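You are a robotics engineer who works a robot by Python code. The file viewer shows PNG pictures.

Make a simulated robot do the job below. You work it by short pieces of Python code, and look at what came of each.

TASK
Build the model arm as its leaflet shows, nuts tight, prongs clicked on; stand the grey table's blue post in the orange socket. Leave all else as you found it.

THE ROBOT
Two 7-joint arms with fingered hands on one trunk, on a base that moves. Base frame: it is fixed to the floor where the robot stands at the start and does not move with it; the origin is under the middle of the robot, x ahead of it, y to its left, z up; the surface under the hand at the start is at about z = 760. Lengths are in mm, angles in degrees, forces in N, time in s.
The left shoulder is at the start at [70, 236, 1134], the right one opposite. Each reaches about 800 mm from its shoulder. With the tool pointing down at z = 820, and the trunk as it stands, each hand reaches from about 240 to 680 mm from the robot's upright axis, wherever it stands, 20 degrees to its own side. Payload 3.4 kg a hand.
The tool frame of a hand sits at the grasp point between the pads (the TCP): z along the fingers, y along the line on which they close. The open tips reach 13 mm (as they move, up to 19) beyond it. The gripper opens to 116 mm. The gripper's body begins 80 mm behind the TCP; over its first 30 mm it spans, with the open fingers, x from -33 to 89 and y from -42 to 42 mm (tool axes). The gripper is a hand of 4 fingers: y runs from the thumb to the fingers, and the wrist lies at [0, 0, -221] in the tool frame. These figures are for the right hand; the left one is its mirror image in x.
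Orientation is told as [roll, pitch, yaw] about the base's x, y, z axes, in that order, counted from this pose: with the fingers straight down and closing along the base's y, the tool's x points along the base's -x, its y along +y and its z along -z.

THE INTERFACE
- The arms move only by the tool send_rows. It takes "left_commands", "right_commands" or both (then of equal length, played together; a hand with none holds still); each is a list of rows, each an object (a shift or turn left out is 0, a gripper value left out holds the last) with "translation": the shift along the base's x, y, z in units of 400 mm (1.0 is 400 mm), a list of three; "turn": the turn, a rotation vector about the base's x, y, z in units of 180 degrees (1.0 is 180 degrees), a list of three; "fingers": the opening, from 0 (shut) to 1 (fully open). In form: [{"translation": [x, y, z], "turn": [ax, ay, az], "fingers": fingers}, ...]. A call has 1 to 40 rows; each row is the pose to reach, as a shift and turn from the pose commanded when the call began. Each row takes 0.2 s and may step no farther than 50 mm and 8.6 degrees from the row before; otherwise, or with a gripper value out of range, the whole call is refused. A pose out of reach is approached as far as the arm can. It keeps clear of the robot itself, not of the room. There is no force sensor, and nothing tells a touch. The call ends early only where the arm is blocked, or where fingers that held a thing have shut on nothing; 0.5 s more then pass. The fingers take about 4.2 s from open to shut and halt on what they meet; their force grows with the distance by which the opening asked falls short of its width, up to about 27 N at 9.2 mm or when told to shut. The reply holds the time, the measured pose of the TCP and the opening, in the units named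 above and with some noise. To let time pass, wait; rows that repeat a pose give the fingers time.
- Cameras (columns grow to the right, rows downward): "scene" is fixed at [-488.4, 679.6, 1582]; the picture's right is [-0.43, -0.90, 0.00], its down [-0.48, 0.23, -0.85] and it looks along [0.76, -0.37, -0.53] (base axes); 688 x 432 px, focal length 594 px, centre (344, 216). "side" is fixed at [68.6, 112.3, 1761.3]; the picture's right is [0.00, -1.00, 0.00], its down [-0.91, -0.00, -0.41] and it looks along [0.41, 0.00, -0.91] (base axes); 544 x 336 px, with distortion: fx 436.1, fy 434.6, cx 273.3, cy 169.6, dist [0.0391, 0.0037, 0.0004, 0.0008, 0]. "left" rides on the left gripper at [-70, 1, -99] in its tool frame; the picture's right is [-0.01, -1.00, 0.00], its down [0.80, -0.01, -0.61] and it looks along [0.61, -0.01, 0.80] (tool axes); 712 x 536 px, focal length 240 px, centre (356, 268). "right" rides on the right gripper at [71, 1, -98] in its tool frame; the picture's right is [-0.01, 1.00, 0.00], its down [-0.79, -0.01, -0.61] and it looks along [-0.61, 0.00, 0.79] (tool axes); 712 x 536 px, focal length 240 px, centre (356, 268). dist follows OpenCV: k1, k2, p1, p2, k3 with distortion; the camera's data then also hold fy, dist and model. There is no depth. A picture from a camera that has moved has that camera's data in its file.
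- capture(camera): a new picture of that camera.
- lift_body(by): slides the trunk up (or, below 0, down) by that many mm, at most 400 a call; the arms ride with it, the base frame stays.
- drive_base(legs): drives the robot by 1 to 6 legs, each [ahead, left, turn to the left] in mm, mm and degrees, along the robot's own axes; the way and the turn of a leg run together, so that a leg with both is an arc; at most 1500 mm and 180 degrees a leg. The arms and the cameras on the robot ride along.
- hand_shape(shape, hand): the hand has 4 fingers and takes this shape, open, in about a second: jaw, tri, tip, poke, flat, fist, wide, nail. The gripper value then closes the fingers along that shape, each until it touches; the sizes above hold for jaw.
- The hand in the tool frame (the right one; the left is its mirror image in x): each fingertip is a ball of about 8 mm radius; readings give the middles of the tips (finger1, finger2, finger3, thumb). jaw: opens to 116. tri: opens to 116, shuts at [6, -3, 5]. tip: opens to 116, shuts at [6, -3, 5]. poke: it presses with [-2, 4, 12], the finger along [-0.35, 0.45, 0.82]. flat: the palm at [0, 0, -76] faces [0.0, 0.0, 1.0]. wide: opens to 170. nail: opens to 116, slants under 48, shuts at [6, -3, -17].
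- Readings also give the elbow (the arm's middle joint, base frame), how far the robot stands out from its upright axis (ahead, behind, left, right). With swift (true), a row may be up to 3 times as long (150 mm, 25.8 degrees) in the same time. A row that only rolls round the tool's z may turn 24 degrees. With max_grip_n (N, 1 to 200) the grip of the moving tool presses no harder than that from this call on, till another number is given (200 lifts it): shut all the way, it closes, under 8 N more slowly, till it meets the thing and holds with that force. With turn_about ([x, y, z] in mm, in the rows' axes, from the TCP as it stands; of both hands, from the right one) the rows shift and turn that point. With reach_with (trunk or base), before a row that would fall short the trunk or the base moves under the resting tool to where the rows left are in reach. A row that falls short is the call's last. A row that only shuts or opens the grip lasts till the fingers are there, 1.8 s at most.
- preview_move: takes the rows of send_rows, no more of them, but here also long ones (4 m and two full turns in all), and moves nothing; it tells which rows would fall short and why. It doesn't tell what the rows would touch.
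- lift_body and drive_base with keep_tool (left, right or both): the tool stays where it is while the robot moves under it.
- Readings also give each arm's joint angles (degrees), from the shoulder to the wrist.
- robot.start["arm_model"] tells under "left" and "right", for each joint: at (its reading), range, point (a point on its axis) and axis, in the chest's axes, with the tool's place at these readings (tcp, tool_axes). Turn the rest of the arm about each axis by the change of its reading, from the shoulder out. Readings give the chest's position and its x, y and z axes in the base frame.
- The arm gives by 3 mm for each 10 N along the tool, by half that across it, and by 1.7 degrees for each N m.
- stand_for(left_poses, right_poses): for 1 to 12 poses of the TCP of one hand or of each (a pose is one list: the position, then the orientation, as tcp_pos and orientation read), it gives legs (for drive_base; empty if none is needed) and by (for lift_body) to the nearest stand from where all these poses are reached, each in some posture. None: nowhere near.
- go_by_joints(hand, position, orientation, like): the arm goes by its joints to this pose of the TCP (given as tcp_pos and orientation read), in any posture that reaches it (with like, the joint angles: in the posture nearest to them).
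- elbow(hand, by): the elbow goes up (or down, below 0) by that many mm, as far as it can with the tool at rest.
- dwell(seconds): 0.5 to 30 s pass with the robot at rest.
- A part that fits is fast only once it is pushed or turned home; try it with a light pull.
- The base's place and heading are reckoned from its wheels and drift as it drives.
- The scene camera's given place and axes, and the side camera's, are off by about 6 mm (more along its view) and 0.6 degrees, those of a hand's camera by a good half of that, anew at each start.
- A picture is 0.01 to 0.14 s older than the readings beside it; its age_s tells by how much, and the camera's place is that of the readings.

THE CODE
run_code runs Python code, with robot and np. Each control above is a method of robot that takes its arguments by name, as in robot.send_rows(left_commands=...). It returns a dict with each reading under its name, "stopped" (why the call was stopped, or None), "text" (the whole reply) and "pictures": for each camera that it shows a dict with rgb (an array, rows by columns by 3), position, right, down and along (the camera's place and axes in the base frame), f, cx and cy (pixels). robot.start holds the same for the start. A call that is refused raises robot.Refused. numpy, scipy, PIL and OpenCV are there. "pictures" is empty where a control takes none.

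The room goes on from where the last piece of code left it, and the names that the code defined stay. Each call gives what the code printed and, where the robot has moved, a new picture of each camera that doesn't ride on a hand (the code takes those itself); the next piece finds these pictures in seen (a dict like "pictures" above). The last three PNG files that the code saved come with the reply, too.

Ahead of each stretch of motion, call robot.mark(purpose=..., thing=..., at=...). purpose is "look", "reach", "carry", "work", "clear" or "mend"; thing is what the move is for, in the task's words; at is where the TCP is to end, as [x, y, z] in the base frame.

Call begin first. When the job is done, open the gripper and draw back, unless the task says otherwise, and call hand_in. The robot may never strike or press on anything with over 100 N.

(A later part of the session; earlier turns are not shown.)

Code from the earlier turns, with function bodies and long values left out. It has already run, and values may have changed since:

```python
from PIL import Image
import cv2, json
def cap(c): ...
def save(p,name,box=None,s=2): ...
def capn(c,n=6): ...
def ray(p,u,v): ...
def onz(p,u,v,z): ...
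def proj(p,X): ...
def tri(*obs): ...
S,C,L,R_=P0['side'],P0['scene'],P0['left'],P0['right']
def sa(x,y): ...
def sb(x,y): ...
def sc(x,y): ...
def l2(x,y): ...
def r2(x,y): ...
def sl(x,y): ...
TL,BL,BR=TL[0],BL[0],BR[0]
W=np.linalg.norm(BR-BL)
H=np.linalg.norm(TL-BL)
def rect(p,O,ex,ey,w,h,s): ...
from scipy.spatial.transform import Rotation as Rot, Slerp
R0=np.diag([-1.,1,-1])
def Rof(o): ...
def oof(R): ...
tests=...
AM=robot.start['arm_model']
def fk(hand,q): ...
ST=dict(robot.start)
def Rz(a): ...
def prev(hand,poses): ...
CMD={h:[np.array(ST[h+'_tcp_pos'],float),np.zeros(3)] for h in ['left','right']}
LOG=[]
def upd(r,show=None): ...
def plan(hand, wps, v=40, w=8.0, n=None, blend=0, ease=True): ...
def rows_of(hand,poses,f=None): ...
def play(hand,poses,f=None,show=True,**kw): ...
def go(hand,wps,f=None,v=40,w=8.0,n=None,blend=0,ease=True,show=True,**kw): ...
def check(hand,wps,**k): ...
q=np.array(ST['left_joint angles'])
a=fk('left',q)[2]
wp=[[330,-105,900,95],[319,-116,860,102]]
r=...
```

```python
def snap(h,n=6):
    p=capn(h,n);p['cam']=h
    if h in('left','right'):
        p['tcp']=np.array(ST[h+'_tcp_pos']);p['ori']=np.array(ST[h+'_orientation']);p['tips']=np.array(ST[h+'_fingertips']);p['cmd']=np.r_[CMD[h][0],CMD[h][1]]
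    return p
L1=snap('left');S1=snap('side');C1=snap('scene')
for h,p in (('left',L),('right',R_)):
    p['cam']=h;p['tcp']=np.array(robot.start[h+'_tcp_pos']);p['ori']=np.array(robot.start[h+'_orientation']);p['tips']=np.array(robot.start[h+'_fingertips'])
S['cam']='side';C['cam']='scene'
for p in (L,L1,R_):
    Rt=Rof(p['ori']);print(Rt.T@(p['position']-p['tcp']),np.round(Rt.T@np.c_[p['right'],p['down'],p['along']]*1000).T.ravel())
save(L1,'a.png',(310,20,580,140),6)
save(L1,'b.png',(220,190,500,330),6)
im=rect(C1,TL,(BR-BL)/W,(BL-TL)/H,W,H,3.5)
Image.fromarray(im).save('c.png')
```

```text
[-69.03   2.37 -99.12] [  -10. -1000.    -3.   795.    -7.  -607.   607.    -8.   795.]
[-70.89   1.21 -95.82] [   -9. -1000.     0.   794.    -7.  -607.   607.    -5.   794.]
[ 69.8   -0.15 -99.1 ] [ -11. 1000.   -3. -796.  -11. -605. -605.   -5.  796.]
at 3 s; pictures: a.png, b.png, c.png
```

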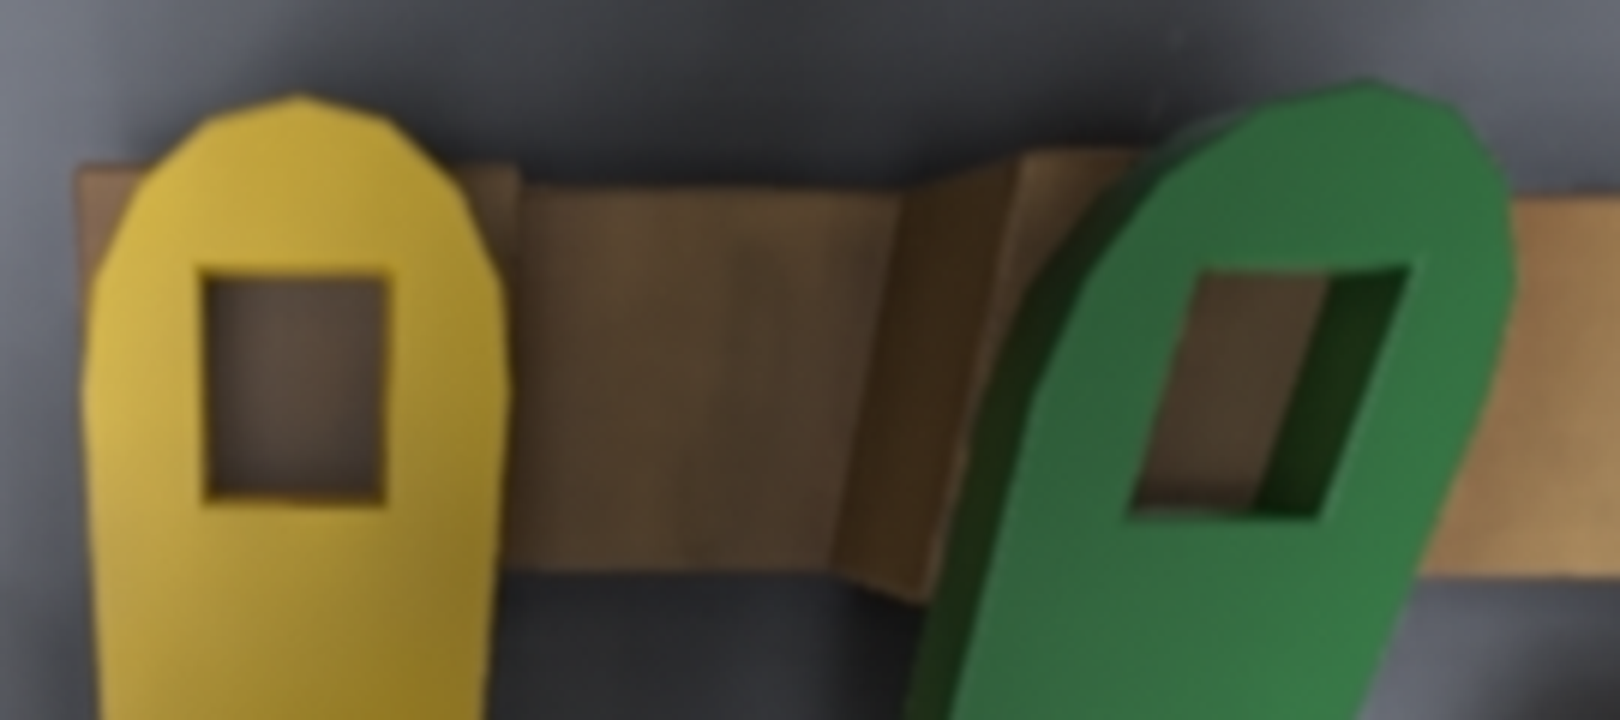

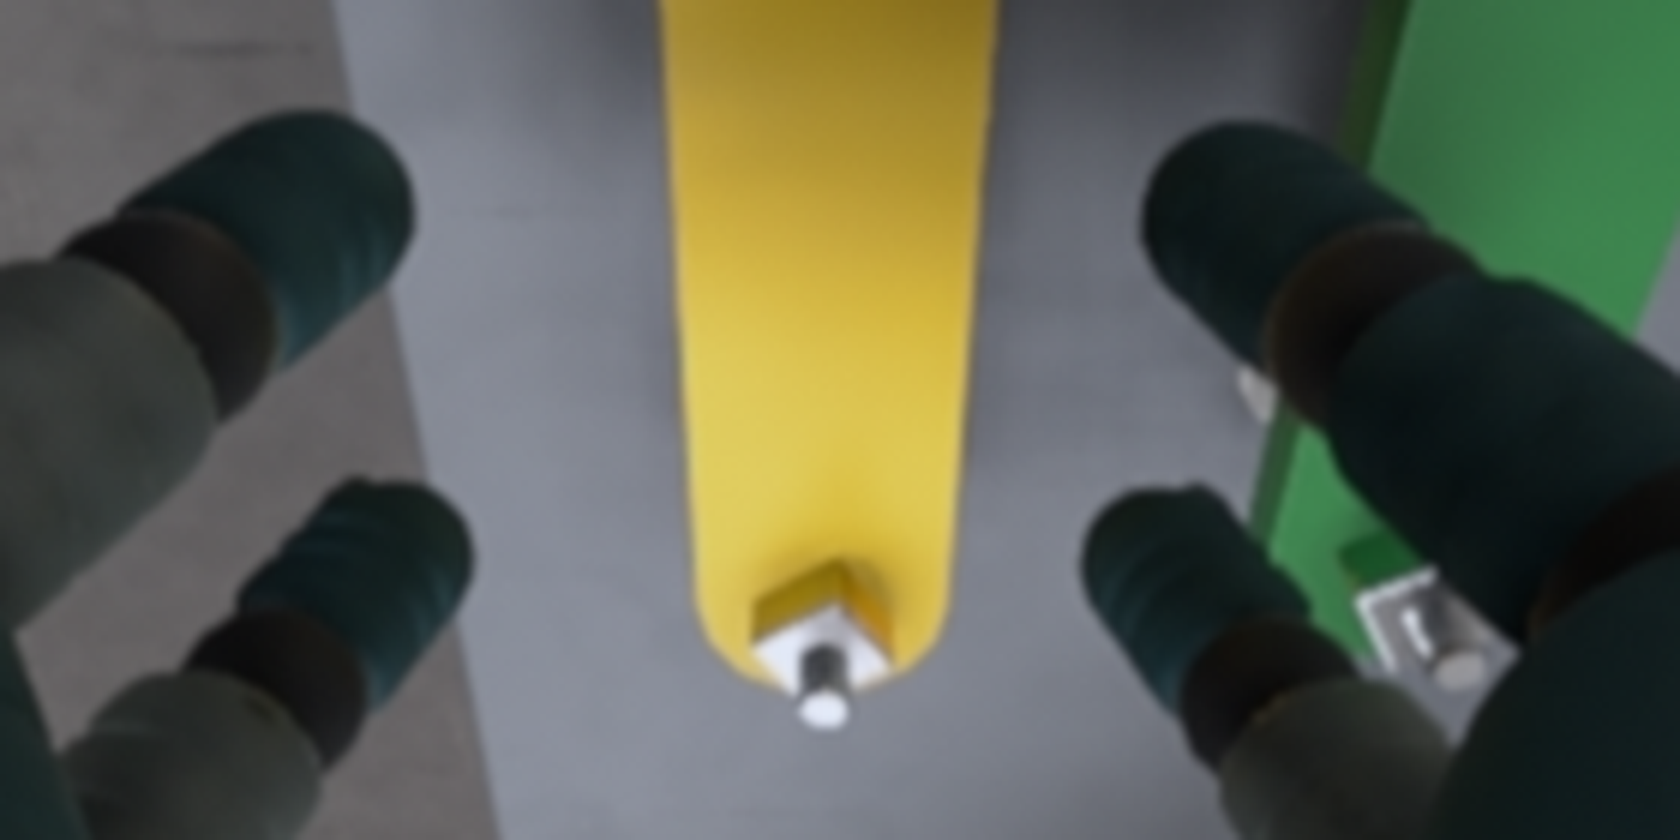

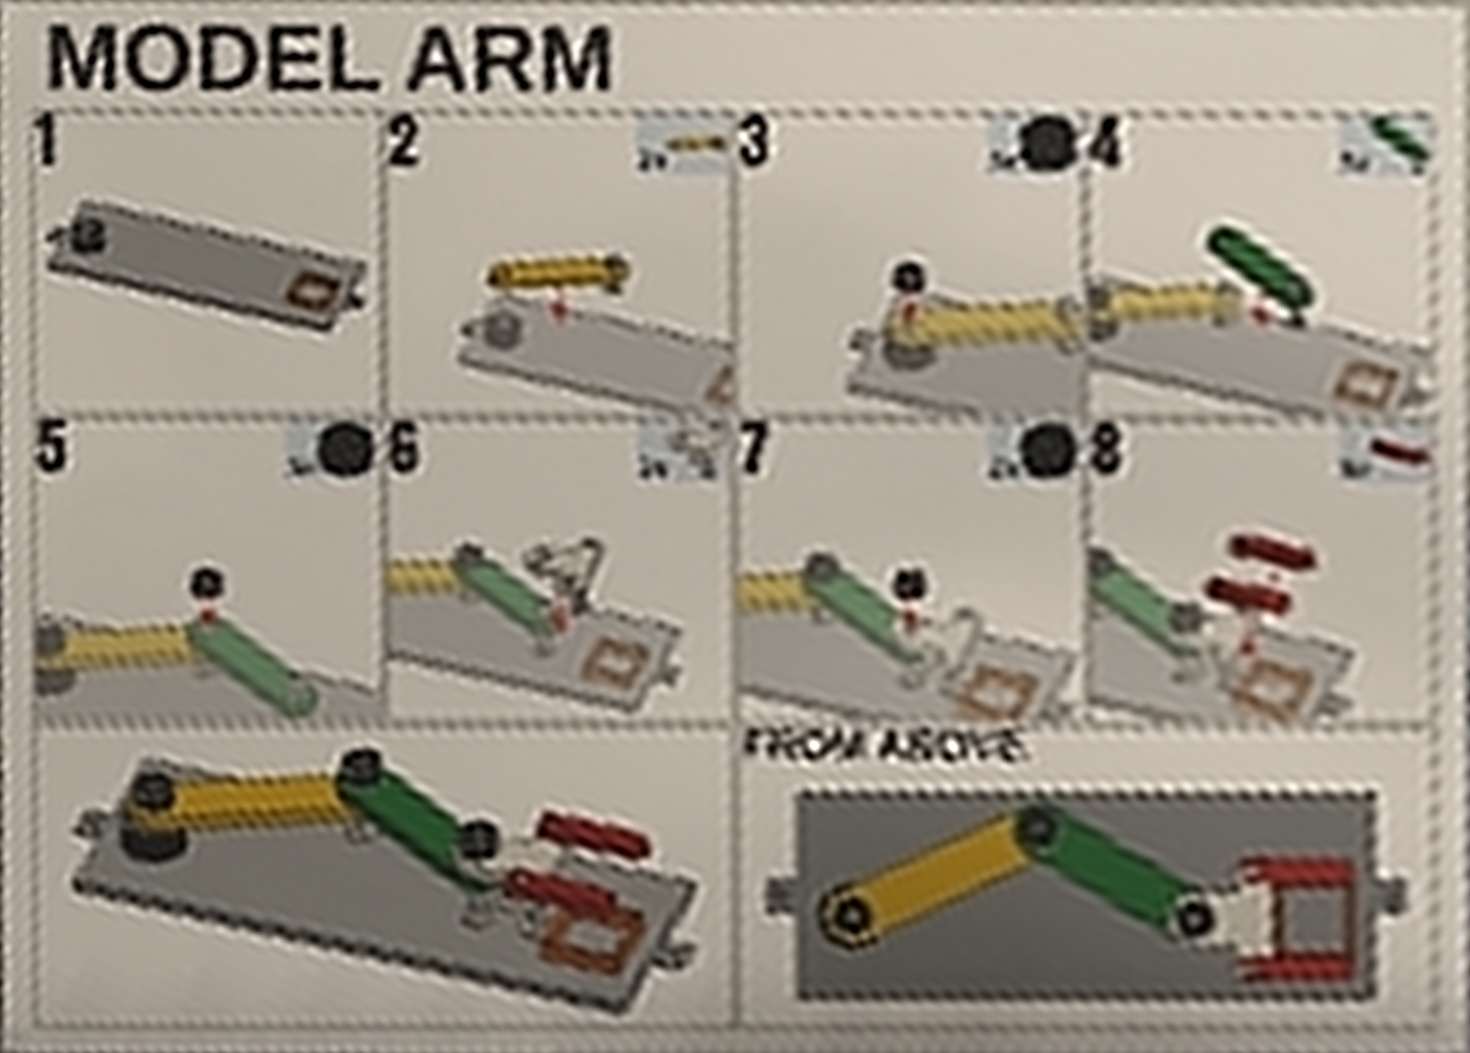

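```python
def orth(M):
    u,s,vt=np.linalg.svd(M);return u@vt
MOUNT={'left':(np.array([-70.,1.3,-98.6]),orth(np.array([[-.0095,-1,-.0015],[.7945,-.007,-.607],[.607,-.0065,.7945]]).T)),
       'right':(np.array([70.7,.7,-98.3]),orth(np.array([[-.011,1,-.003],[-.794,-.011,-.607],[-.607,-.004,.794]]).T))}
PAR={};PRI={}
def par(n,v,s):
    v=np.atleast_1d(np.array(v,float));PAR[n]=v.copy();PRI[n]=(v.copy(),np.ones(len(v))*s)
for h in('left','right'): par('m_'+h,np.zeros(6),[3,3,3,.35,.35,.35])
for h in('side','scene'): par('m_'+h,np.zeros(6),[6,6,8,.6,.6,.6])
VIEW={}
def addview(n,p,sig=(.6,.12)):
    VIEW[n]=p;p['name']=n
    if p['cam'] in MOUNT:
        cmd=p.get('cmd',np.r_[p['tcp'],0,0,0]);o=cmd[3:]+((p['ori']-cmd[3:]+180)%360-180)*.7
        par('v_'+n,np.r_[.7*p['tcp']+.3*cmd[:3],o],[sig[0]]*3+[sig[1]]*3)
def rv(a): return cv2.Rodrigues(np.radians(np.array(a,float)))[0]
def Rz(a):
    c,s=np.cos(np.radians(a)),np.sin(np.radians(a));return np.array([[c,-s,0],[s,c,0],[0,0,1.]])
def Rof(o): return Rz(o[2])@rv([0,o[1],0])@rv([o[0],0,0])@R0
def toolpose(n,Q=PAR):
    v=Q['v_'+n];return v[:3],Rof(v[3:])
def cam(n,Q=PAR,tool=False):
    p=VIEW[n];m=Q['m_'+p['cam']]
    if p['cam'] in MOUNT:
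        t,Rm=MOUNT[p['cam']];t=t+m[:3];Rm=rv(m[3:])@Rm
        if not tool:
            tp,Rt=toolpose(n,Q);t=tp+Rt@t;Rm=Rt@Rm
    else:
        t=p['position']+m[:3];Rm=rv(m[3:])@np.c_[p['right'],p['down'],p['along']]
    if p.get('epoch') and not tool:
        e=Q[p['epoch']];Re=rv(e[3:]);c0=np.array([350,200,780.]);t=Re@(t-c0)+c0+e[:3];Rm=Re@Rm
    q=dict(p);q.update(position=t,right=Rm[:,0],down=Rm[:,1],along=Rm[:,2]);return q
class Spy(dict):
    def __getitem__(s,k): s.used.add(k);return dict.__getitem__(s,k)
OBS={}   # key -> residual function
def pobs(key,view,fn,uv,s=.5,tool=False):
    uv=np.atleast_2d(np.array(uv,float))
    OBS[(view,key)]=lambda Q:((proj(cam(view,Q,tool),fn(Q))-uv)/s).ravel()
def solve(it=8,keys=None,free=None,verbose=True):
    global COV,IDX
    keys=keys or list(OBS)
    dep={}
    for k in keys:
        sp=Spy(PAR);sp.used=set();OBS[k](sp);dep[k]=[n for n in sp.used if free is None or n in free]
    names=sorted({n for k in keys for n in dep[k]});IDX={};N=0
    for n in names: IDX[n]=np.arange(N,N+len(PAR[n]));N+=len(PAR[n])
    for _ in range(it):
        A=np.zeros((N,N));b=np.zeros(N)
        for n in names:
            v,s=PRI[n];A[IDX[n],IDX[n]]+=1/s**2;b[IDX[n]]+=(v-PAR[n])/s**2
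        for k in keys:
            if not dep[k]: continue
            r0=OBS[k](PAR);ix=np.concatenate([IDX[n] for n in dep[k]]);J=[]
            for n in dep[k]:
                for j in range(len(PAR[n])):
                    PAR[n][j]+=1e-3;J.append((OBS[k](PAR)-r0)/1e-3);PAR[n][j]-=1e-3
            J=np.array(J).T;w=1/(1+(r0/2.5)**2) if _>1 else 1/np.maximum(1,abs(r0)/2)
            A[np.ix_(ix,ix)]+=J.T@(J*w[:,None]);b[ix]-=J.T@(w*r0)
        d=np.linalg.solve(A,b)
        for n in names: PAR[n]+=d[IDX[n]]
        if abs(d).max()<.005 and _>2: break
    COV=np.linalg.inv(A)
    if verbose: print('rms',{k:round(float(np.sqrt(np.mean(OBS[k](PAR)**2))),1) for k in keys if len(OBS[k](PAR)) and np.sqrt(np.mean(OBS[k](PAR)**2))>1.3})
def show(*ns):
    for n in ns: print(n,PAR[n],'+-',np.sqrt(np.diag(COV))[IDX[n]] if n in IDX else '')
def place(o,X):
    X=np.atleast_2d(np.array(X,float));Ro=Rz(o[3]) if len(o)==4 else Rz(o[3])@rv([o[4],o[5],0])
    return X@Ro.T+o[:3]
for n,p in dict(S=S,C=C,L=L,R=R_,L1=L1,S1=S1,C1=C1).items(): addview(n,p)
def free_pt(name,*obs,s=.6,z=None):
    X=tri(*obs)[0];par(name,X,50)
    for p,u,v in obs: pobs(name,p['name'],(lambda Q:Q[name]) if z is None else (lambda Q:np.r_[Q[name][:2],Q[z]]),[u,v],s)
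def ra(x,y): return (R_,440+x/6,y/6)
def lb(x,y): return (L,250+x/5,90+y/5)
def a1(x,y): return (L1,310+x/6,20+y/6)
def b1(x,y): return (L1,220+x/6,190+y/6)
def f1(x,y): return (L1,x/2,y/2)
# links: origin at hole centre on the top face, x toward the peg
par('yel',[304,-43,798,-78],[20,20,20,10]);par('grn',[382,-25,810,-78],[20,20,20,10]);par('wh',[480,-3,822,-78],[20,20,20,10])
par('hole',16,3);par('Ly',150,5);par('Lg',130,5);par('studh',20,5);par('zplate',768,5);par('zsock',783,5);par('ztab',760,5)
sq=np.array([[-1,-1,0],[-1,1,0],[1,1,0],[1,-1,0.]])/2
def holeobs(o,pts,s=.5): pobs(o+'hole',pts[0][0]['name'],lambda Q:place(Q[o],sq*Q['hole'][0]),[a[1:] for a in pts],s)
holeobs('yel',[a1(194,266),a1(396,269),a1(388,509),a1(199,507)],.4)
holeobs('grn',[a1(1199,269),a1(1414,263),a1(1319,521),a1(1123,521)],.4)
holeobs('yel',[ra(1279,205),ra(1233,343),ra(1119,372),ra(1162,237)],.4)
holeobs('grn',[ra(1130,768),ra(1092,867),ra(996,888),ra(1029,791)],.4)
holeobs('wh',[ra(979,1281),ra(953,1342),ra(872,1358),ra(894,1296)],.4)
holeobs('wh',[lb(742,452),lb(736,375),lb(811,362),lb(815,438)])
holeobs('grn',[lb(773,785),lb(766,733),lb(828,725),lb(830,776)])
holeobs('yel',[lb(787,965),lb(782,928),lb(833,922),lb(835,958)])
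for o,Ln,ob in [('yel','Ly',[ra(306,545),b1(825,710),sa(901,915)]),('grn','Lg',[ra(394,1020),b1(1460,668),sa(805,751)])]:
    for p,u,v in ob: pobs(o+'stud',p['name'],lambda Q,o=o,Ln=Ln:place(Q[o],[Q[Ln][0],0,Q['studh'][0]]),[u,v],.5)
for o,ob in [('yel',sa(573,995)),('grn',sa(526,820)),('wh',sa(469,614))]:
    pobs(o+'holec','S',lambda Q,o=o:Q[o][:3],ob[1:],.4)
free_pt('wpeg',lb(986,531),ra(791,1231),f1(1258,379),sa(585,657))
free_pt('wc1',lb(919,567),ra(835,1165),f1(1223,319),sa(560,690))
free_pt('wc2',lb(1031,546),ra(697,1192),f1(1169,409),sa(614,676))
free_pt('nut1',sa(1009,583),l2(1263,260),(R_,360+218/8,200+235/8))
free_pt('nut2',sa(612,213),(R_,360+820/8,200+955/8))
free_pt('pr1h',sa(136,616),lb(113,248),ra(1328,1307),sc(759,329))
free_pt('pc1',sa(231,759),lb(328,537),ra(1368,1014),sc(922,394),z='zplate')
free_pt('pc2',sa(302,1056),lb(453,932),sc(1160,558),z='zplate')
free_pt('pc3',sb(500,895),sc(110,818),z='zplate')
free_pt('pc4',sb(520,1220),sc(328,1056),z='zplate')
free_pt('screw',sa(291,903),lb(436,744),ra(1468,657),sc(1063,470))
free_pt('screw2',sb(484,1063),sc(188,962))
free_pt('tc',sa(1316,1003),l2(1212,524),r2(606,126),f1(623,731),s=1.,z='ztab')
for i,(a,b,c) in enumerate([((108,901),(163,788),(897,501)),((229,877),(342,755),(996,447)),((256,994),(388,897),(1090,516)),((134,1020),(226,932),(992,570))]):
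    free_pt('so%d'%i,sa(*a),lb(*b),sc(*c),s=1.,z='zsock')
pobs('tips','L1',lambda Q:[[-19,36.8,4.7],[19,36.8,4.7],[19,-36.8,4.7],[-19,-36.8,4.7]],[(272.5,224.7),(286.3,282.5),(412.8,283.7),(426.7,225.8)],1.,True)
solve();show('m_left','m_right','m_side','m_scene','yel','grn','wh','hole','Ly','Lg','studh','zplate','zsock','ztab','nut1','nut2','pr1h','v_L1','pc1','pc2','pc3','pc4')
```

```text
rms {('L', 'tc'): 1.5}
m_left [-2.45 -3.64 -0.67  0.06  0.14  0.02] +- [0.55 0.5  0.64 0.17 0.17 0.17]
m_right [-5.73 -0.93  0.15  0.38  0.14  0.1 ] +- [1.49 1.56 1.46 0.21 0.21 0.19]
m_side [ 1.41  1.39  0.93 -0.   -0.07 -0.17] +- [4.32 4.24 3.19 0.23 0.26 0.2 ]
m_scene [ 1.07 -0.32  1.89  0.38 -0.14 -0.4 ] +- [4.77 4.93 6.12 0.24 0.28 0.22]
yel [307.43 -45.17 798.44 -77.6 ] +- [0.62 0.64 1.08 0.2 ]
grn [385.49 -28.02 810.08 -77.39] +- [0.6  0.57 0.98 0.23]
wh [483.22  -6.25 821.92 -77.52] +- [0.64 0.62 1.04 0.94]
hole [16.94] +- [0.1]
Ly [149.69] +- [0.68]
Lg [129.96] +- [0.59]
studh [20.42] +- [0.55]
zplate [769.72] +- [1.36]
zsock [783.07] +- [1.51]
ztab [760.97] +- [2.08]
nut1 [ 520.2  -279.83  773.62] +- [1.08 1.24 1.72]
nut2 [ 742.81 -101.06  772.77] +- [2.85 1.71 3.05]
pr1h [505.48 151.21 771.55] +- [1.02 1.12 1.69]
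v_L1 [ 318.26 -116.24  859.92   -0.01    0.06  102.09] +- [0.56 0.54 0.53 0.12 0.12 0.1 ]
pc1 [431.54 106.17 771.96] +- [ 0.94  0.96 50.  ]
pc2 [287.24  74.59 771.36] +- [ 1.25  1.09 50.  ]
pc3 [340.33 514.67 766.49] +- [ 2.53  2.08 50.  ]
pc4 [196.03 481.36 769.33] +- [ 2.3   2.02 50.  ]
at 3 s; pictures: none, as the robot has not moved
```

```python
g=place(PAR['yel'],[77,0,0])[0]+[.5,.1,0];g[2]=797.5
robot.mark(purpose='reach',thing='yellow link',at=g.tolist())
ps=plan('left',[[g[0],g[1],830,102.4],[g[0],g[1],g[2],102.4]],v=22,blend=15)
ps=np.vstack([ps,ps[-1]])
r=play('left',ps,[58]*(len(ps)-1)+[24],max_grip_n=18)
L2=snap('left');addview('L2',L2);save(L2,'a.png',None,2)
```

```text
t 6.5 left pos [322.1, -117.6, 798.3] ori [-0.2, 0.0, 102.5] err [-2.37  2.68  0.8 ] w 35.6
   tips [[-19.6, 24.8, 4.4], [18.9, 23.6, 3.6], [18.6, -23.5, 4.1], [-19.6, -23.1, 4.8]] q [76.3, -5.0, -98.8, 90.7, -104.1, 82.8, 110.2] elb [331.9, 188.0, 1065.3] chest [2.3, -1.9, 1133.4]
at 6 s; pictures: scene, side, a.png
```

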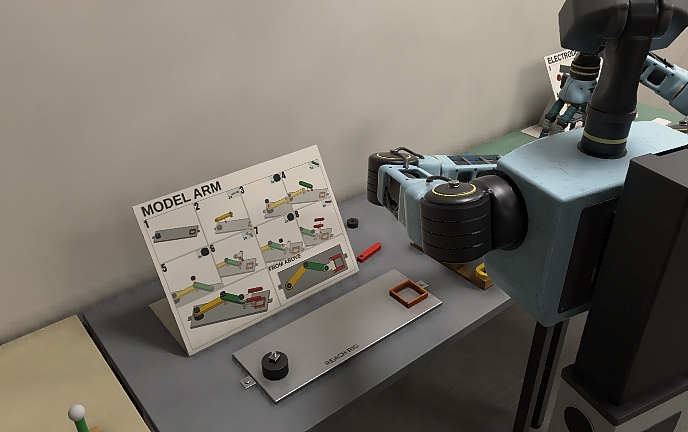

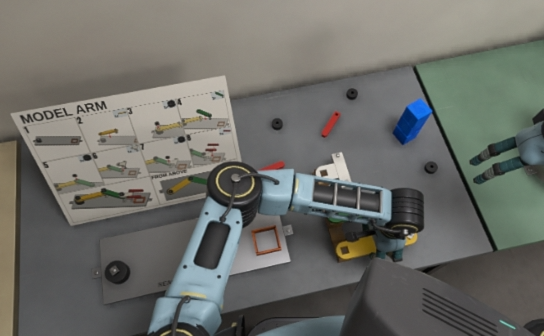

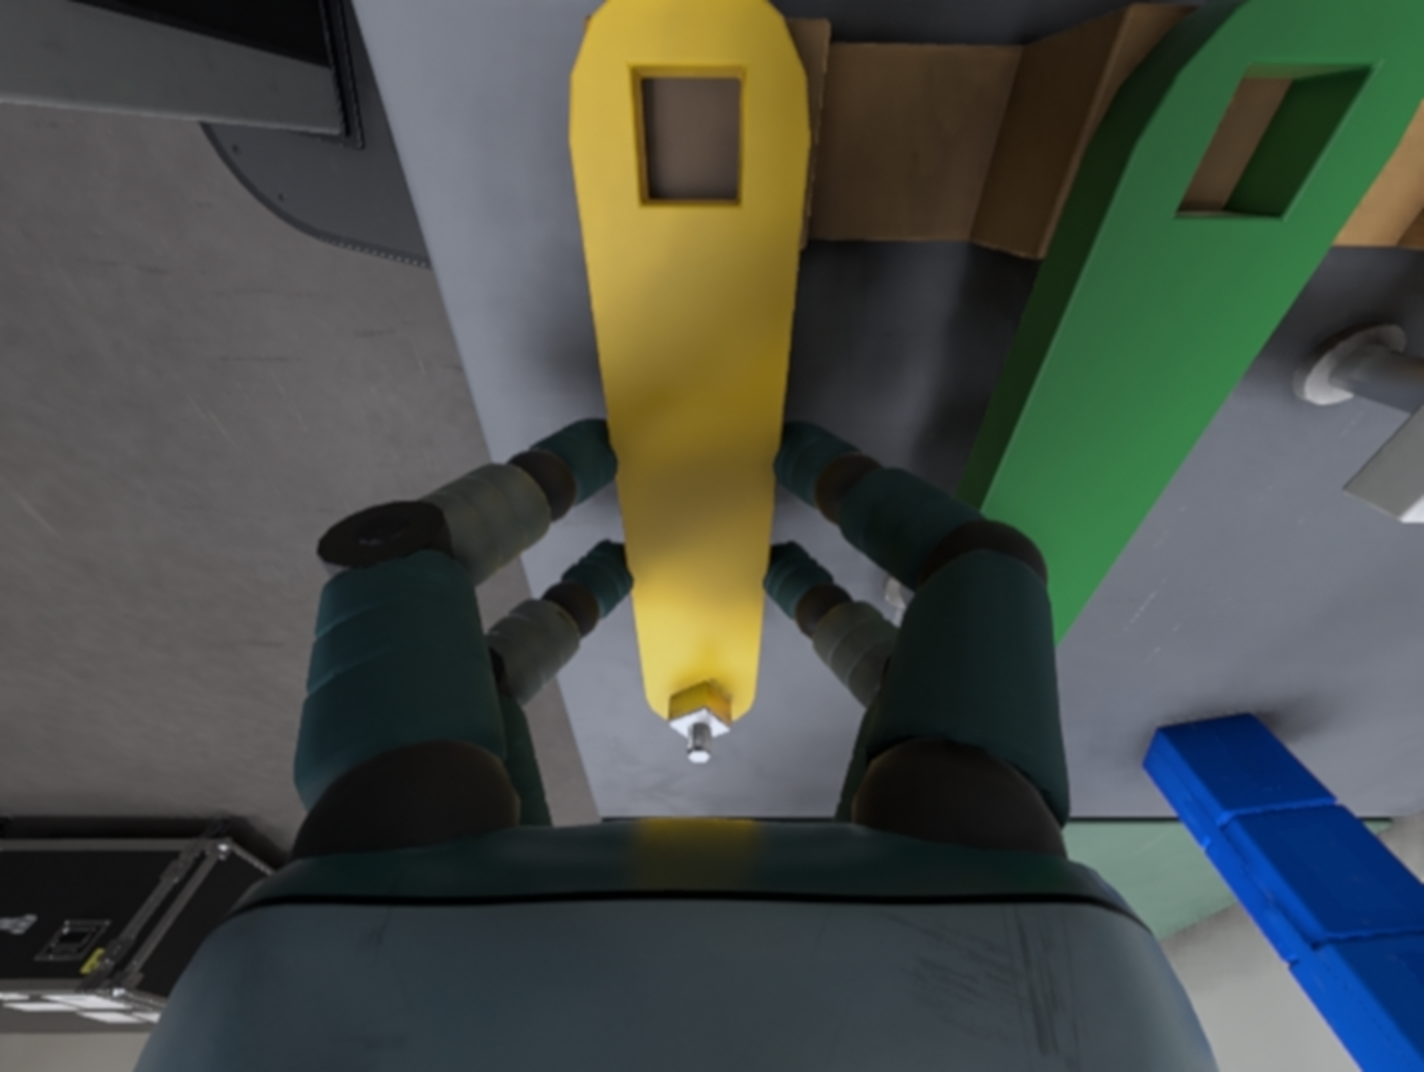

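```python
from scipy.ndimage import map_coordinates, gaussian_filter1d
from PIL import ImageDraw
def seg(a,b,n=8,t0=.12,t1=.88):
    a=np.array(a,float);b=np.array(b,float);t=np.linspace(t0,t1,n)[:,None];P_=a+(b-a)*t;d=(b-a)/np.linalg.norm(b-a)
    return np.stack([P_,P_+.2*d],1)
def poly(P_,n=8,closed=True,which=None,**k):
    m=len(P_);ids=range(m if closed else m-1) if which is None else which
    return np.concatenate([seg(P_[i],P_[(i+1)%m],n,**k) for i in ids])
def circ(c,r,a0=0,a1=360,n=24):
    a=np.radians(np.linspace(a0,a1,n,endpoint=(a1-a0)<360));c=np.array(c,float)
    return np.stack([c+r*np.c_[np.cos(a),np.sin(a),0*a],c+r*np.c_[np.cos(a+.01),np.sin(a+.01),0*a]],1)
def pl(o,E): return place(o,E.reshape(-1,3)).reshape(-1,2,3)
EP={}
def eobs(key,view,fn,rad=3,s=.5,tool=False,thr=3,sign=0):
    c=cam(view,PAR,tool);E=fn(PAR);a=proj(c,E[:,0]);b=proj(c,E[:,1]);t=b-a;t/=np.linalg.norm(t,axis=1)[:,None];nn=np.c_[-t[:,1],t[:,0]]
    img=VIEW[view]['rgb'].astype(float);ds=np.arange(-rad-1.5,rad+1.51,.125);prof=0
    for k in(-1,0,1):
        q=a[:,None]+nn[:,None]*ds[None,:,None]+t[:,None]*k*.7-.5
        prof=prof+np.stack([map_coordinates(img[...,j],[q[...,1],q[...,0]],order=3,mode='nearest') for j in range(3)],-1)/3
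    gr=gaussian_filter1d(prof,4,axis=1,order=1)*8;g=np.linalg.norm(gr,axis=-1)
    if sign: g=g*(sign*gr.sum(-1)>0)
    pk=np.zeros_like(g,bool);pk[:,1:-1]=(g[:,1:-1]>=g[:,:-2])&(g[:,1:-1]>=g[:,2:])
    sc_=g*pk*(abs(ds)<=rad)*np.exp(-.5*(ds/rad)**2);i=sc_.argmax(1)
    found=a+nn*ds[i][:,None];Hh,Ww=img.shape[:2]
    ok=(sc_.max(1)>thr)&(found[:,0]>2)&(found[:,0]<Ww-2)&(found[:,1]>2)&(found[:,1]<Hh-2)
    EP[(view,key)]=(found[ok],fn,tool)
    OBS[(view,key)]=lambda Q:(((proj(cam(view,Q,tool),fn(Q)[ok,0])-found[ok])*nn[ok]).sum(1)/s)
def draw(view,name,box=None,s=4,extra=[],gamma=1,found=True):
    p=VIEW[view];box=box or (0,0,p['rgb'].shape[1],p['rgb'].shape[0])
    rgb=(255*(p['rgb']/255.)**gamma).astype(np.uint8)
    im=Image.fromarray(rgb).crop(box);im=im.resize((int(im.width*s),int(im.height*s)),Image.BICUBIC);d=ImageDraw.Draw(im)
    def dots(uv,col,r):
        for u,v in (uv-box[:2])*s: d.ellipse([u-r,v-r,u+r,v+r],fill=col)
    for (v,k),(f,fn,tool) in EP.items():
        if v==view and (v,k) in OBS and found:
            dots(f,(0,255,255),2);dots(proj(cam(view,PAR,tool),fn(PAR)[:,0]),(255,0,0),1.3)
    for X,tool in extra: dots(proj(cam(view,PAR,tool),np.array(X).reshape(-1,3)),(255,0,255),1.5)
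    im.save(name)
par('hw',18,2);par('th',12,2);par('peg',15.5,2);par('pegh',11,2);par('ay',-54,10);par('ag',29,10);par('studr',3,1)
def linkE(o,Ln,parts,t1=.9):
    def fn(Q):
        h=Q['hole'][0];w=Q['hw'][0];Lk=Q[Ln][0];E=[]
        if 'h' in parts:E.append(poly(sq*h))
        if 'b' in parts:E.append(poly(sq*h-[0,0,Q['th'][0]]))
        if 'l' in parts:E.append(seg([0,w,0],[Lk,w,0],14,.03,t1))
        if 'r' in parts:E.append(seg([0,-w,0],[Lk,-w,0],14,.03,t1))
        if 'R' in parts:E.append(seg([0,-w,-Q['th'][0]],[Lk,-w,-Q['th'][0]],14,.03,t1))
        return pl(Q[o],np.concatenate(E))
    return fn
# held parts live in a level hand frame: Xh -> tool = R0 @ Xh
def held(fn): return lambda Q:fn(Q)*np.array([-1,1,-1.])
def g2(x,y): return (L2,x/2,y/2)
holeobs('grn',[g2(1246,65),g2(1383,61),g2(1284,221),g2(1174,219)],.7)
par('yelH',[76,0,1,180,0,0],[5,5,5,3,1,1])
pobs('hy','L2',held(lambda Q:place(Q['yelH'],np.vstack([sq*Q['hole'][0],[Q['Ly'][0],0,Q['studh'][0]]]))),np.array([(629,66),(747,67),(742,207),(639,206),(699,756)])/2,.7,True)
PRI['v_L2'][1][:3]=1.2
solve()
for rad in (4,2):
    eobs('ye','L1',linkE('yel','Ly','hlr'),rad);eobs('ge','L1',linkE('grn','Lg','hlrR',.5),rad)
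    eobs('ye','R',linkE('yel','Ly','hlr'),min(rad,2));eobs('ge','R',linkE('grn','Lg','hl'),min(rad,2))
    eobs('ge','L2',linkE('grn','Lg','hlrR',.4),2)
    eobs('yH','L2',held(linkE('yelH','Ly','lr',.3)),rad,tool=True)
    eobs('yHh','L2',held(linkE('yelH','Ly','hb',.3)),1.5,tool=True)
    solve()
show('m_left','m_right','yel','grn','yelH','hole','hw','th','Ly','studh','v_L1','v_L2')
draw('L2','a.png',(270,0,712,260),3.5)
S2=snap('side',10);C2=snap('scene',10);addview('S2',S2);addview('C2',C2)
def top(view,cx,cy,z,half=30,s=10,tool=False):
    return rect(cam(view),np.array([cx+half,cy+half,z],float),np.array([0,-1.,0]),np.array([-1.,0,0]),2*half,2*half,s)
print(tri((cam('S'),570/5,60+1050/5),(cam('C'),210+320/5,190+812/5)))
Image.fromarray(np.hstack([top('S2',260,455,805,35),top('C2',260,455,805,35)])).save('b.png')
```

```text
rms {('S', 'grnstud'): 1.3, ('L', 'tc'): 1.4, ('L2', 'grnhole'): 1.6}
rms {('S', 'grnstud'): 1.3, ('L', 'tc'): 1.6, ('L2', 'grnhole'): 2.6}
rms {('L1', 'yelhole'): 1.4, ('S', 'grnstud'): 1.3, ('L', 'tc'): 1.5, ('L2', 'grnhole'): 2.4}
m_left [-2.67 -3.3  -0.5   0.21  0.26  0.05] +- [0.49 0.43 0.62 0.13 0.13 0.16]
m_right [-6.3  -0.32  0.38  0.42  0.16  0.06] +- [1.38 1.47 1.36 0.19 0.2  0.19]
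yel [307.49 -45.36 798.24 -77.61] +- [0.56 0.59 0.93 0.17]
grn [385.56 -28.1  810.06 -77.48] +- [0.54 0.53 0.88 0.19]
yelH [ 75.82   1.18   1.83 180.47   1.44   0.38] +- [0.42 0.36 0.7  0.18 0.33 0.21]
hole [16.82] +- [0.07]
hw [18.93] +- [0.07]
th [11.29] +- [0.13]
Ly [149.63] +- [0.63]
studh [21.16] +- [0.38]
v_L1 [ 318.14 -116.18  860.28   -0.01    0.08  102.18] +- [0.5  0.49 0.48 0.11 0.11 0.09]
v_L2 [ 322.53 -119.28  797.88   -0.22    0.06  102.35] +- [0.56 0.51 0.61 0.11 0.11 0.1 ]
(array([260.23, 455.31, 816.24]), array([1.33, 1.33]))
at 6 s; pictures: a.png, b.png
```

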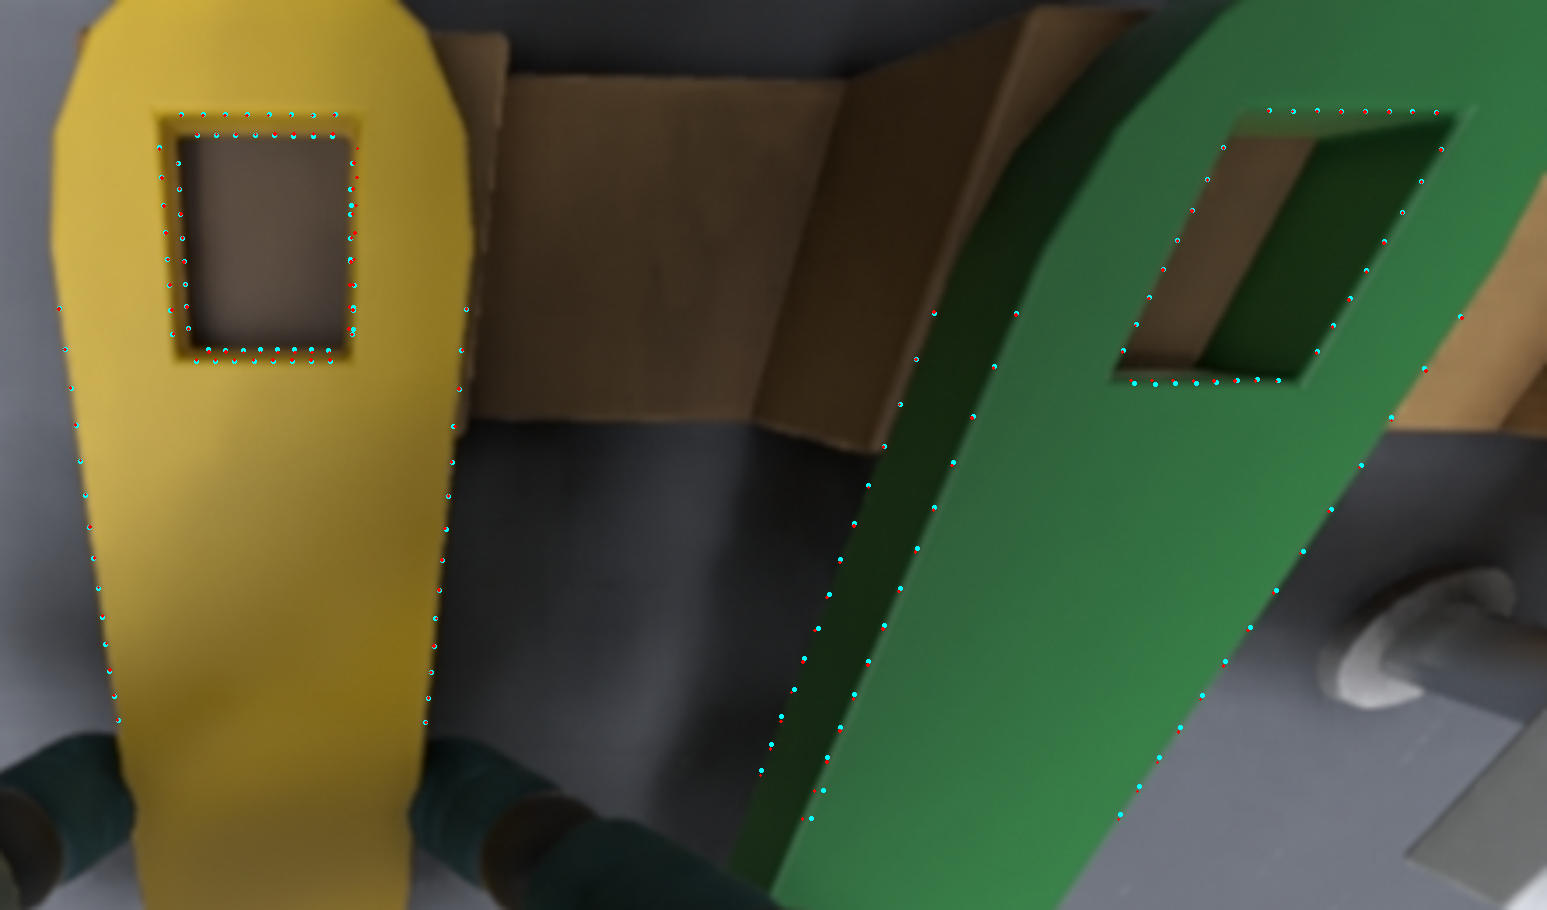

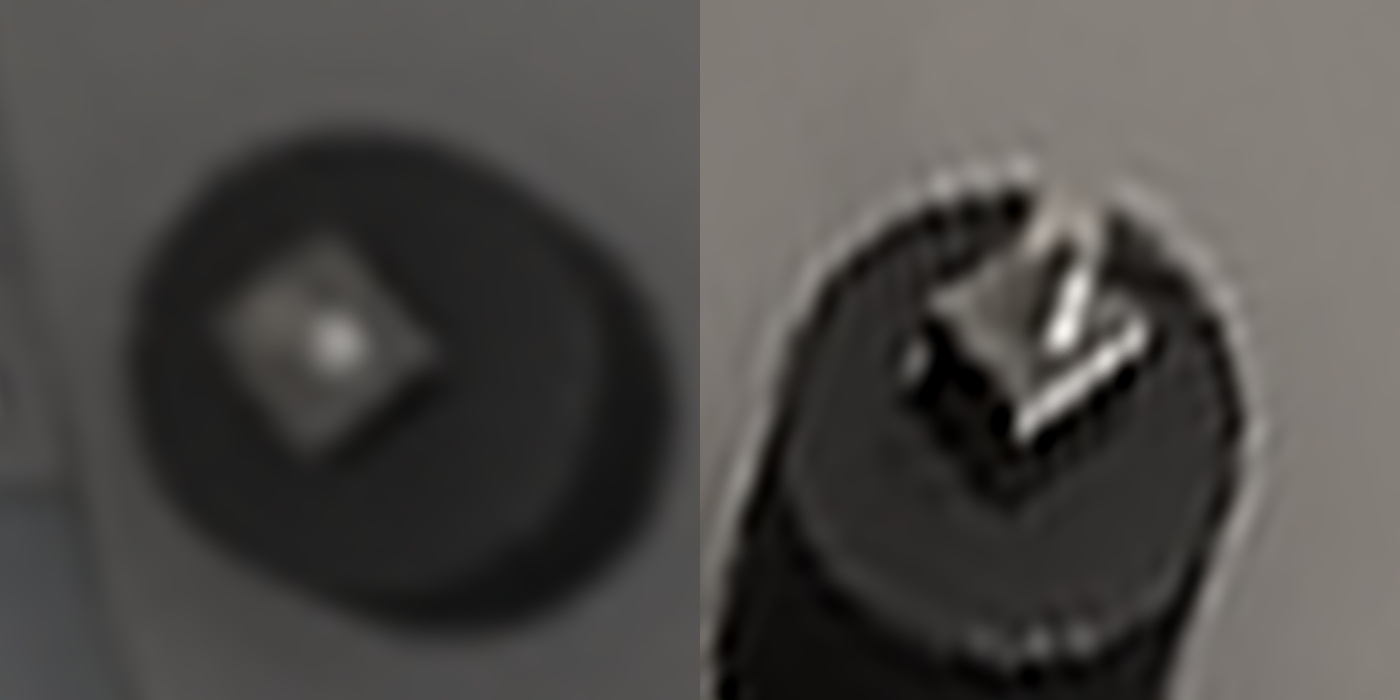

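```python
def tcp_for(Hn,target,local=[0,0,0]):
    # hand pose (x,y,z,yaw) that brings held frame Hn onto target (x,y,z,yaw)
    h=PAR[Hn];yaw=target[3]-h[3];p=np.array(target[:3])-Rz(yaw)@place(h,local)[0]
    return np.r_[p,yaw]
t=tcp_for('yelH',[260.5,456.5,837,-52.5+360]);print(t)
p=CMD['left'][0]
wp=[[p[0],p[1],850,102.4],[345,200,860,117],[t[0],t[1],856,t[3]],t]
if check('left',wp,blend=35,v=42):
    robot.mark(purpose='carry',thing='yellow link',at=[t[0],t[1],805])
    go('left',wp,blend=35,v=42)
    L3=snap('left');addview('L3',L3,(1,.12));save(L3,'a.png',None,2);save(L3,'b.png',(290,10,410,130),9)
```

```text
[307.1  396.68 835.17 127.03]
15 rows: every row is in reach
t 10.0 left pos [305.6, 397.0, 837.6] ori [-0.2, -0.1, 126.8] err [-1.5   0.32  2.43] w 35.6
   tips [[-19.6, 24.8, 4.4], [18.9, 23.6, 3.6], [18.6, -23.5, 4.1], [-19.6, -23.1, 4.8]] q [77.8, 104.5, -94.7, 131.1, -98.8, 75.5, 64.4] elb [27.2, 506.5, 1139.5] chest [1.9, 1.1, 1132.9]
at 10 s; pictures: scene, side, a.png, b.png
```

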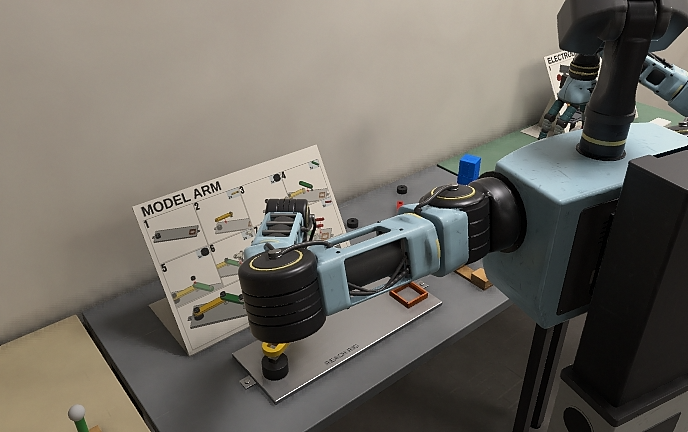

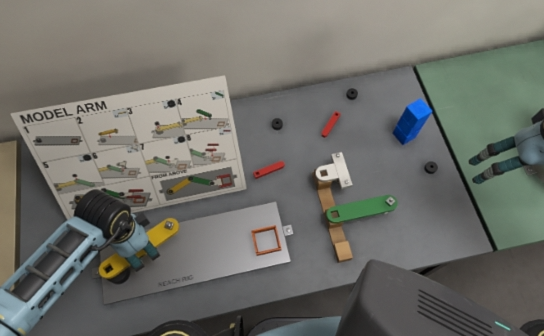

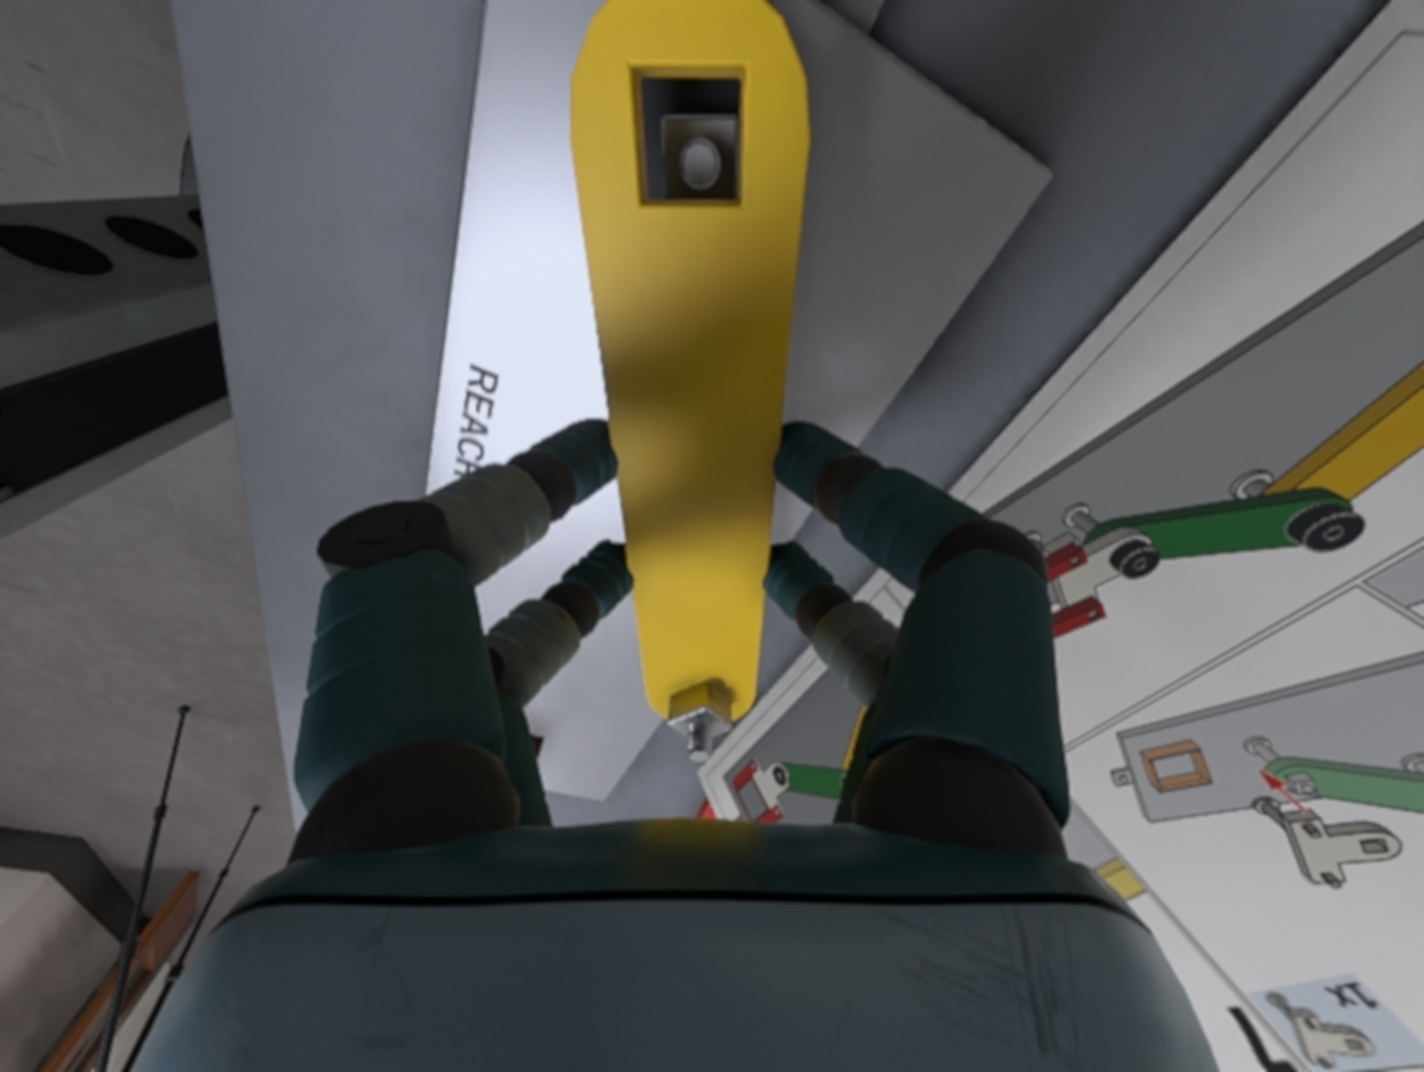

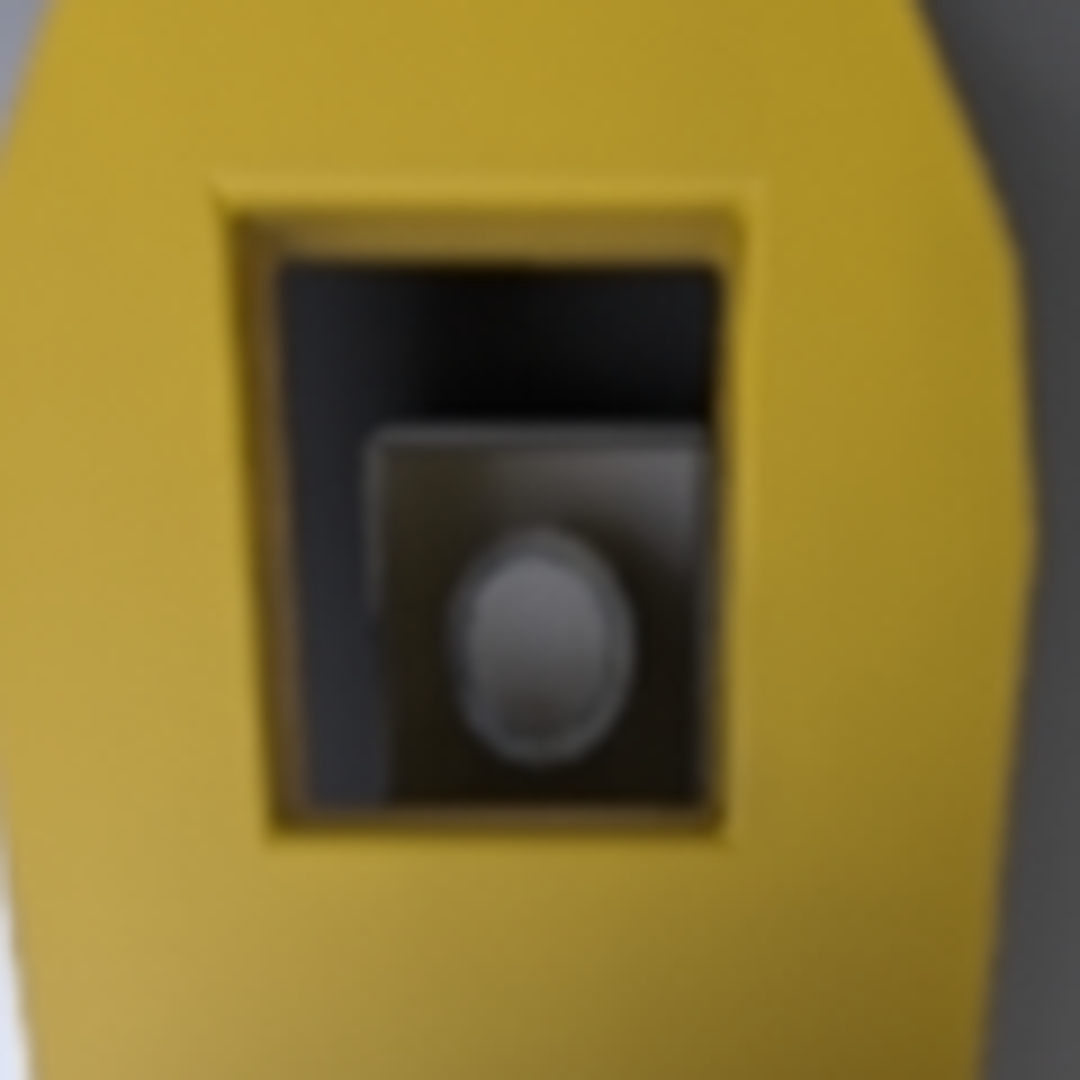

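```python
pc=np.mean([PAR['pc%d'%i][:2] for i in (1,2,3,4)],0)
par('plate',[pc[0],pc[1],769,-77.4],[10,10,3,2]);par('pdim',[418,148],10)
def plateC(Q): return place(Q['plate'],np.array([[1,1,0],[1,-1,0],[-1,1,0],[-1,-1,0.]])*np.r_[Q['pdim']/2,0])
OBS[('x','platec')]=lambda Q:np.r_[(plateC(Q)[:,:2]-np.array([Q['pc%d'%i][:2] for i in (1,2,3,4)])).ravel()/.5,(Q['plate'][2]-Q['zplate'])/.1]
par('J1',[260.5,456.5,794.5,-52.5],[10,10,3,3])   # seat of the link
OBS[('x','J1z')]=lambda Q:(Q['J1'][2]+12-Q['zplate']-(Q['yel'][2]-Q['ztab']))/.5
OBS[('x','platez')]=lambda Q:(Q['zplate']-Q['ztab']-8)/1.5
par('studr',4,1);par('peg',16,1);par('pegh',11,1)
def plE(i,j,t0,t1,n=10): return lambda Q:seg(plateC(Q)[i],plateC(Q)[j],n,t0,t1)
pobs('J1s','L3',lambda Q:place(Q['J1'],[0,0,Q['studh'][0]]),[290+541/9,10+647/9],.5)
pobs('pc3','L3',lambda Q:plateC(Q)[[2,0]],[[1053/2,175/2],[605/2,800/2]],1)
solve()
for rad in (3,2):
    eobs('p1','L3',plE(2,0,.02,.2),rad);eobs('p2','L3',plE(2,3,.05,.4),rad);eobs('p3','L3',plE(3,1,.03,.25),rad)
    eobs('peg','L3',lambda Q:pl(Q['J1'],np.concatenate([poly(sq*Q['peg'][0]+[0,0,Q['pegh'][0]],which=[0]),poly(sq*Q['peg'][0]+[0,0,Q['pegh'][0]],which=[3],t0=.6),circ([0,0,Q['studh'][0]-.7],Q['studr'][0])])),rad,thr=1.5)
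    solve()
show('m_left','J1','plate','pdim','peg','studr','ztab','v_L3','yelH')
def rel(view,Hn,Tn,local=[0,0,-12]):
    tp,Rt=toolpose(view);X=tp+Rt@R0@place(PAR[Hn],local)[0];T=PAR[Tn] if isinstance(Tn,str) else Tn
    yaw=PAR['v_'+view][5]+PAR[Hn][3]
    return np.r_[T[:3]-X,(T[3]-yaw+180)%360-180]
print(rel('L3','yelH','J1'))
draw('L3','a.png',(200,0,560,260),4,gamma=.7)
```

```text
rms {('L1', 'yelhole'): 1.4, ('S', 'grnstud'): 1.4, ('L', 'tc'): 1.5, ('L2', 'grnhole'): 2.4}
rms {('L1', 'yelhole'): 1.4, ('S', 'grnstud'): 1.4, ('L', 'tc'): 1.5, ('L2', 'grnhole'): 2.4, ('L3', 'peg'): 1.5}
rms {('L1', 'yelhole'): 1.4, ('S', 'grnstud'): 1.4, ('L', 'tc'): 1.5, ('L2', 'grnhole'): 2.4, ('L3', 'peg'): 1.4}
m_left [-2.64 -3.26 -0.49  0.21  0.25  0.02] +- [0.46 0.4  0.58 0.12 0.11 0.13]
J1 [262.52 455.56 794.27 -52.04] +- [0.94 0.94 1.31 0.69]
plate [314.21 293.88 769.69 -77.51] +- [0.74 0.74 0.93 0.14]
pdim [417.41 147.91] +- [1.05 0.75]
peg [16.42] +- [0.25]
studr [4.] +- [0.06]
ztab [761.68] +- [1.38]
v_L3 [305.98 396.99 836.77  -0.14  -0.07 126.91] +- [0.86 0.86 0.77 0.12 0.11 0.11]
yelH [ 75.8    1.21   1.81 180.5    1.45   0.38] +- [0.38 0.32 0.65 0.15 0.33 0.2 ]
[  2.83  -1.58 -32.41   0.54]
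at 10 s; pictures: a.png
```

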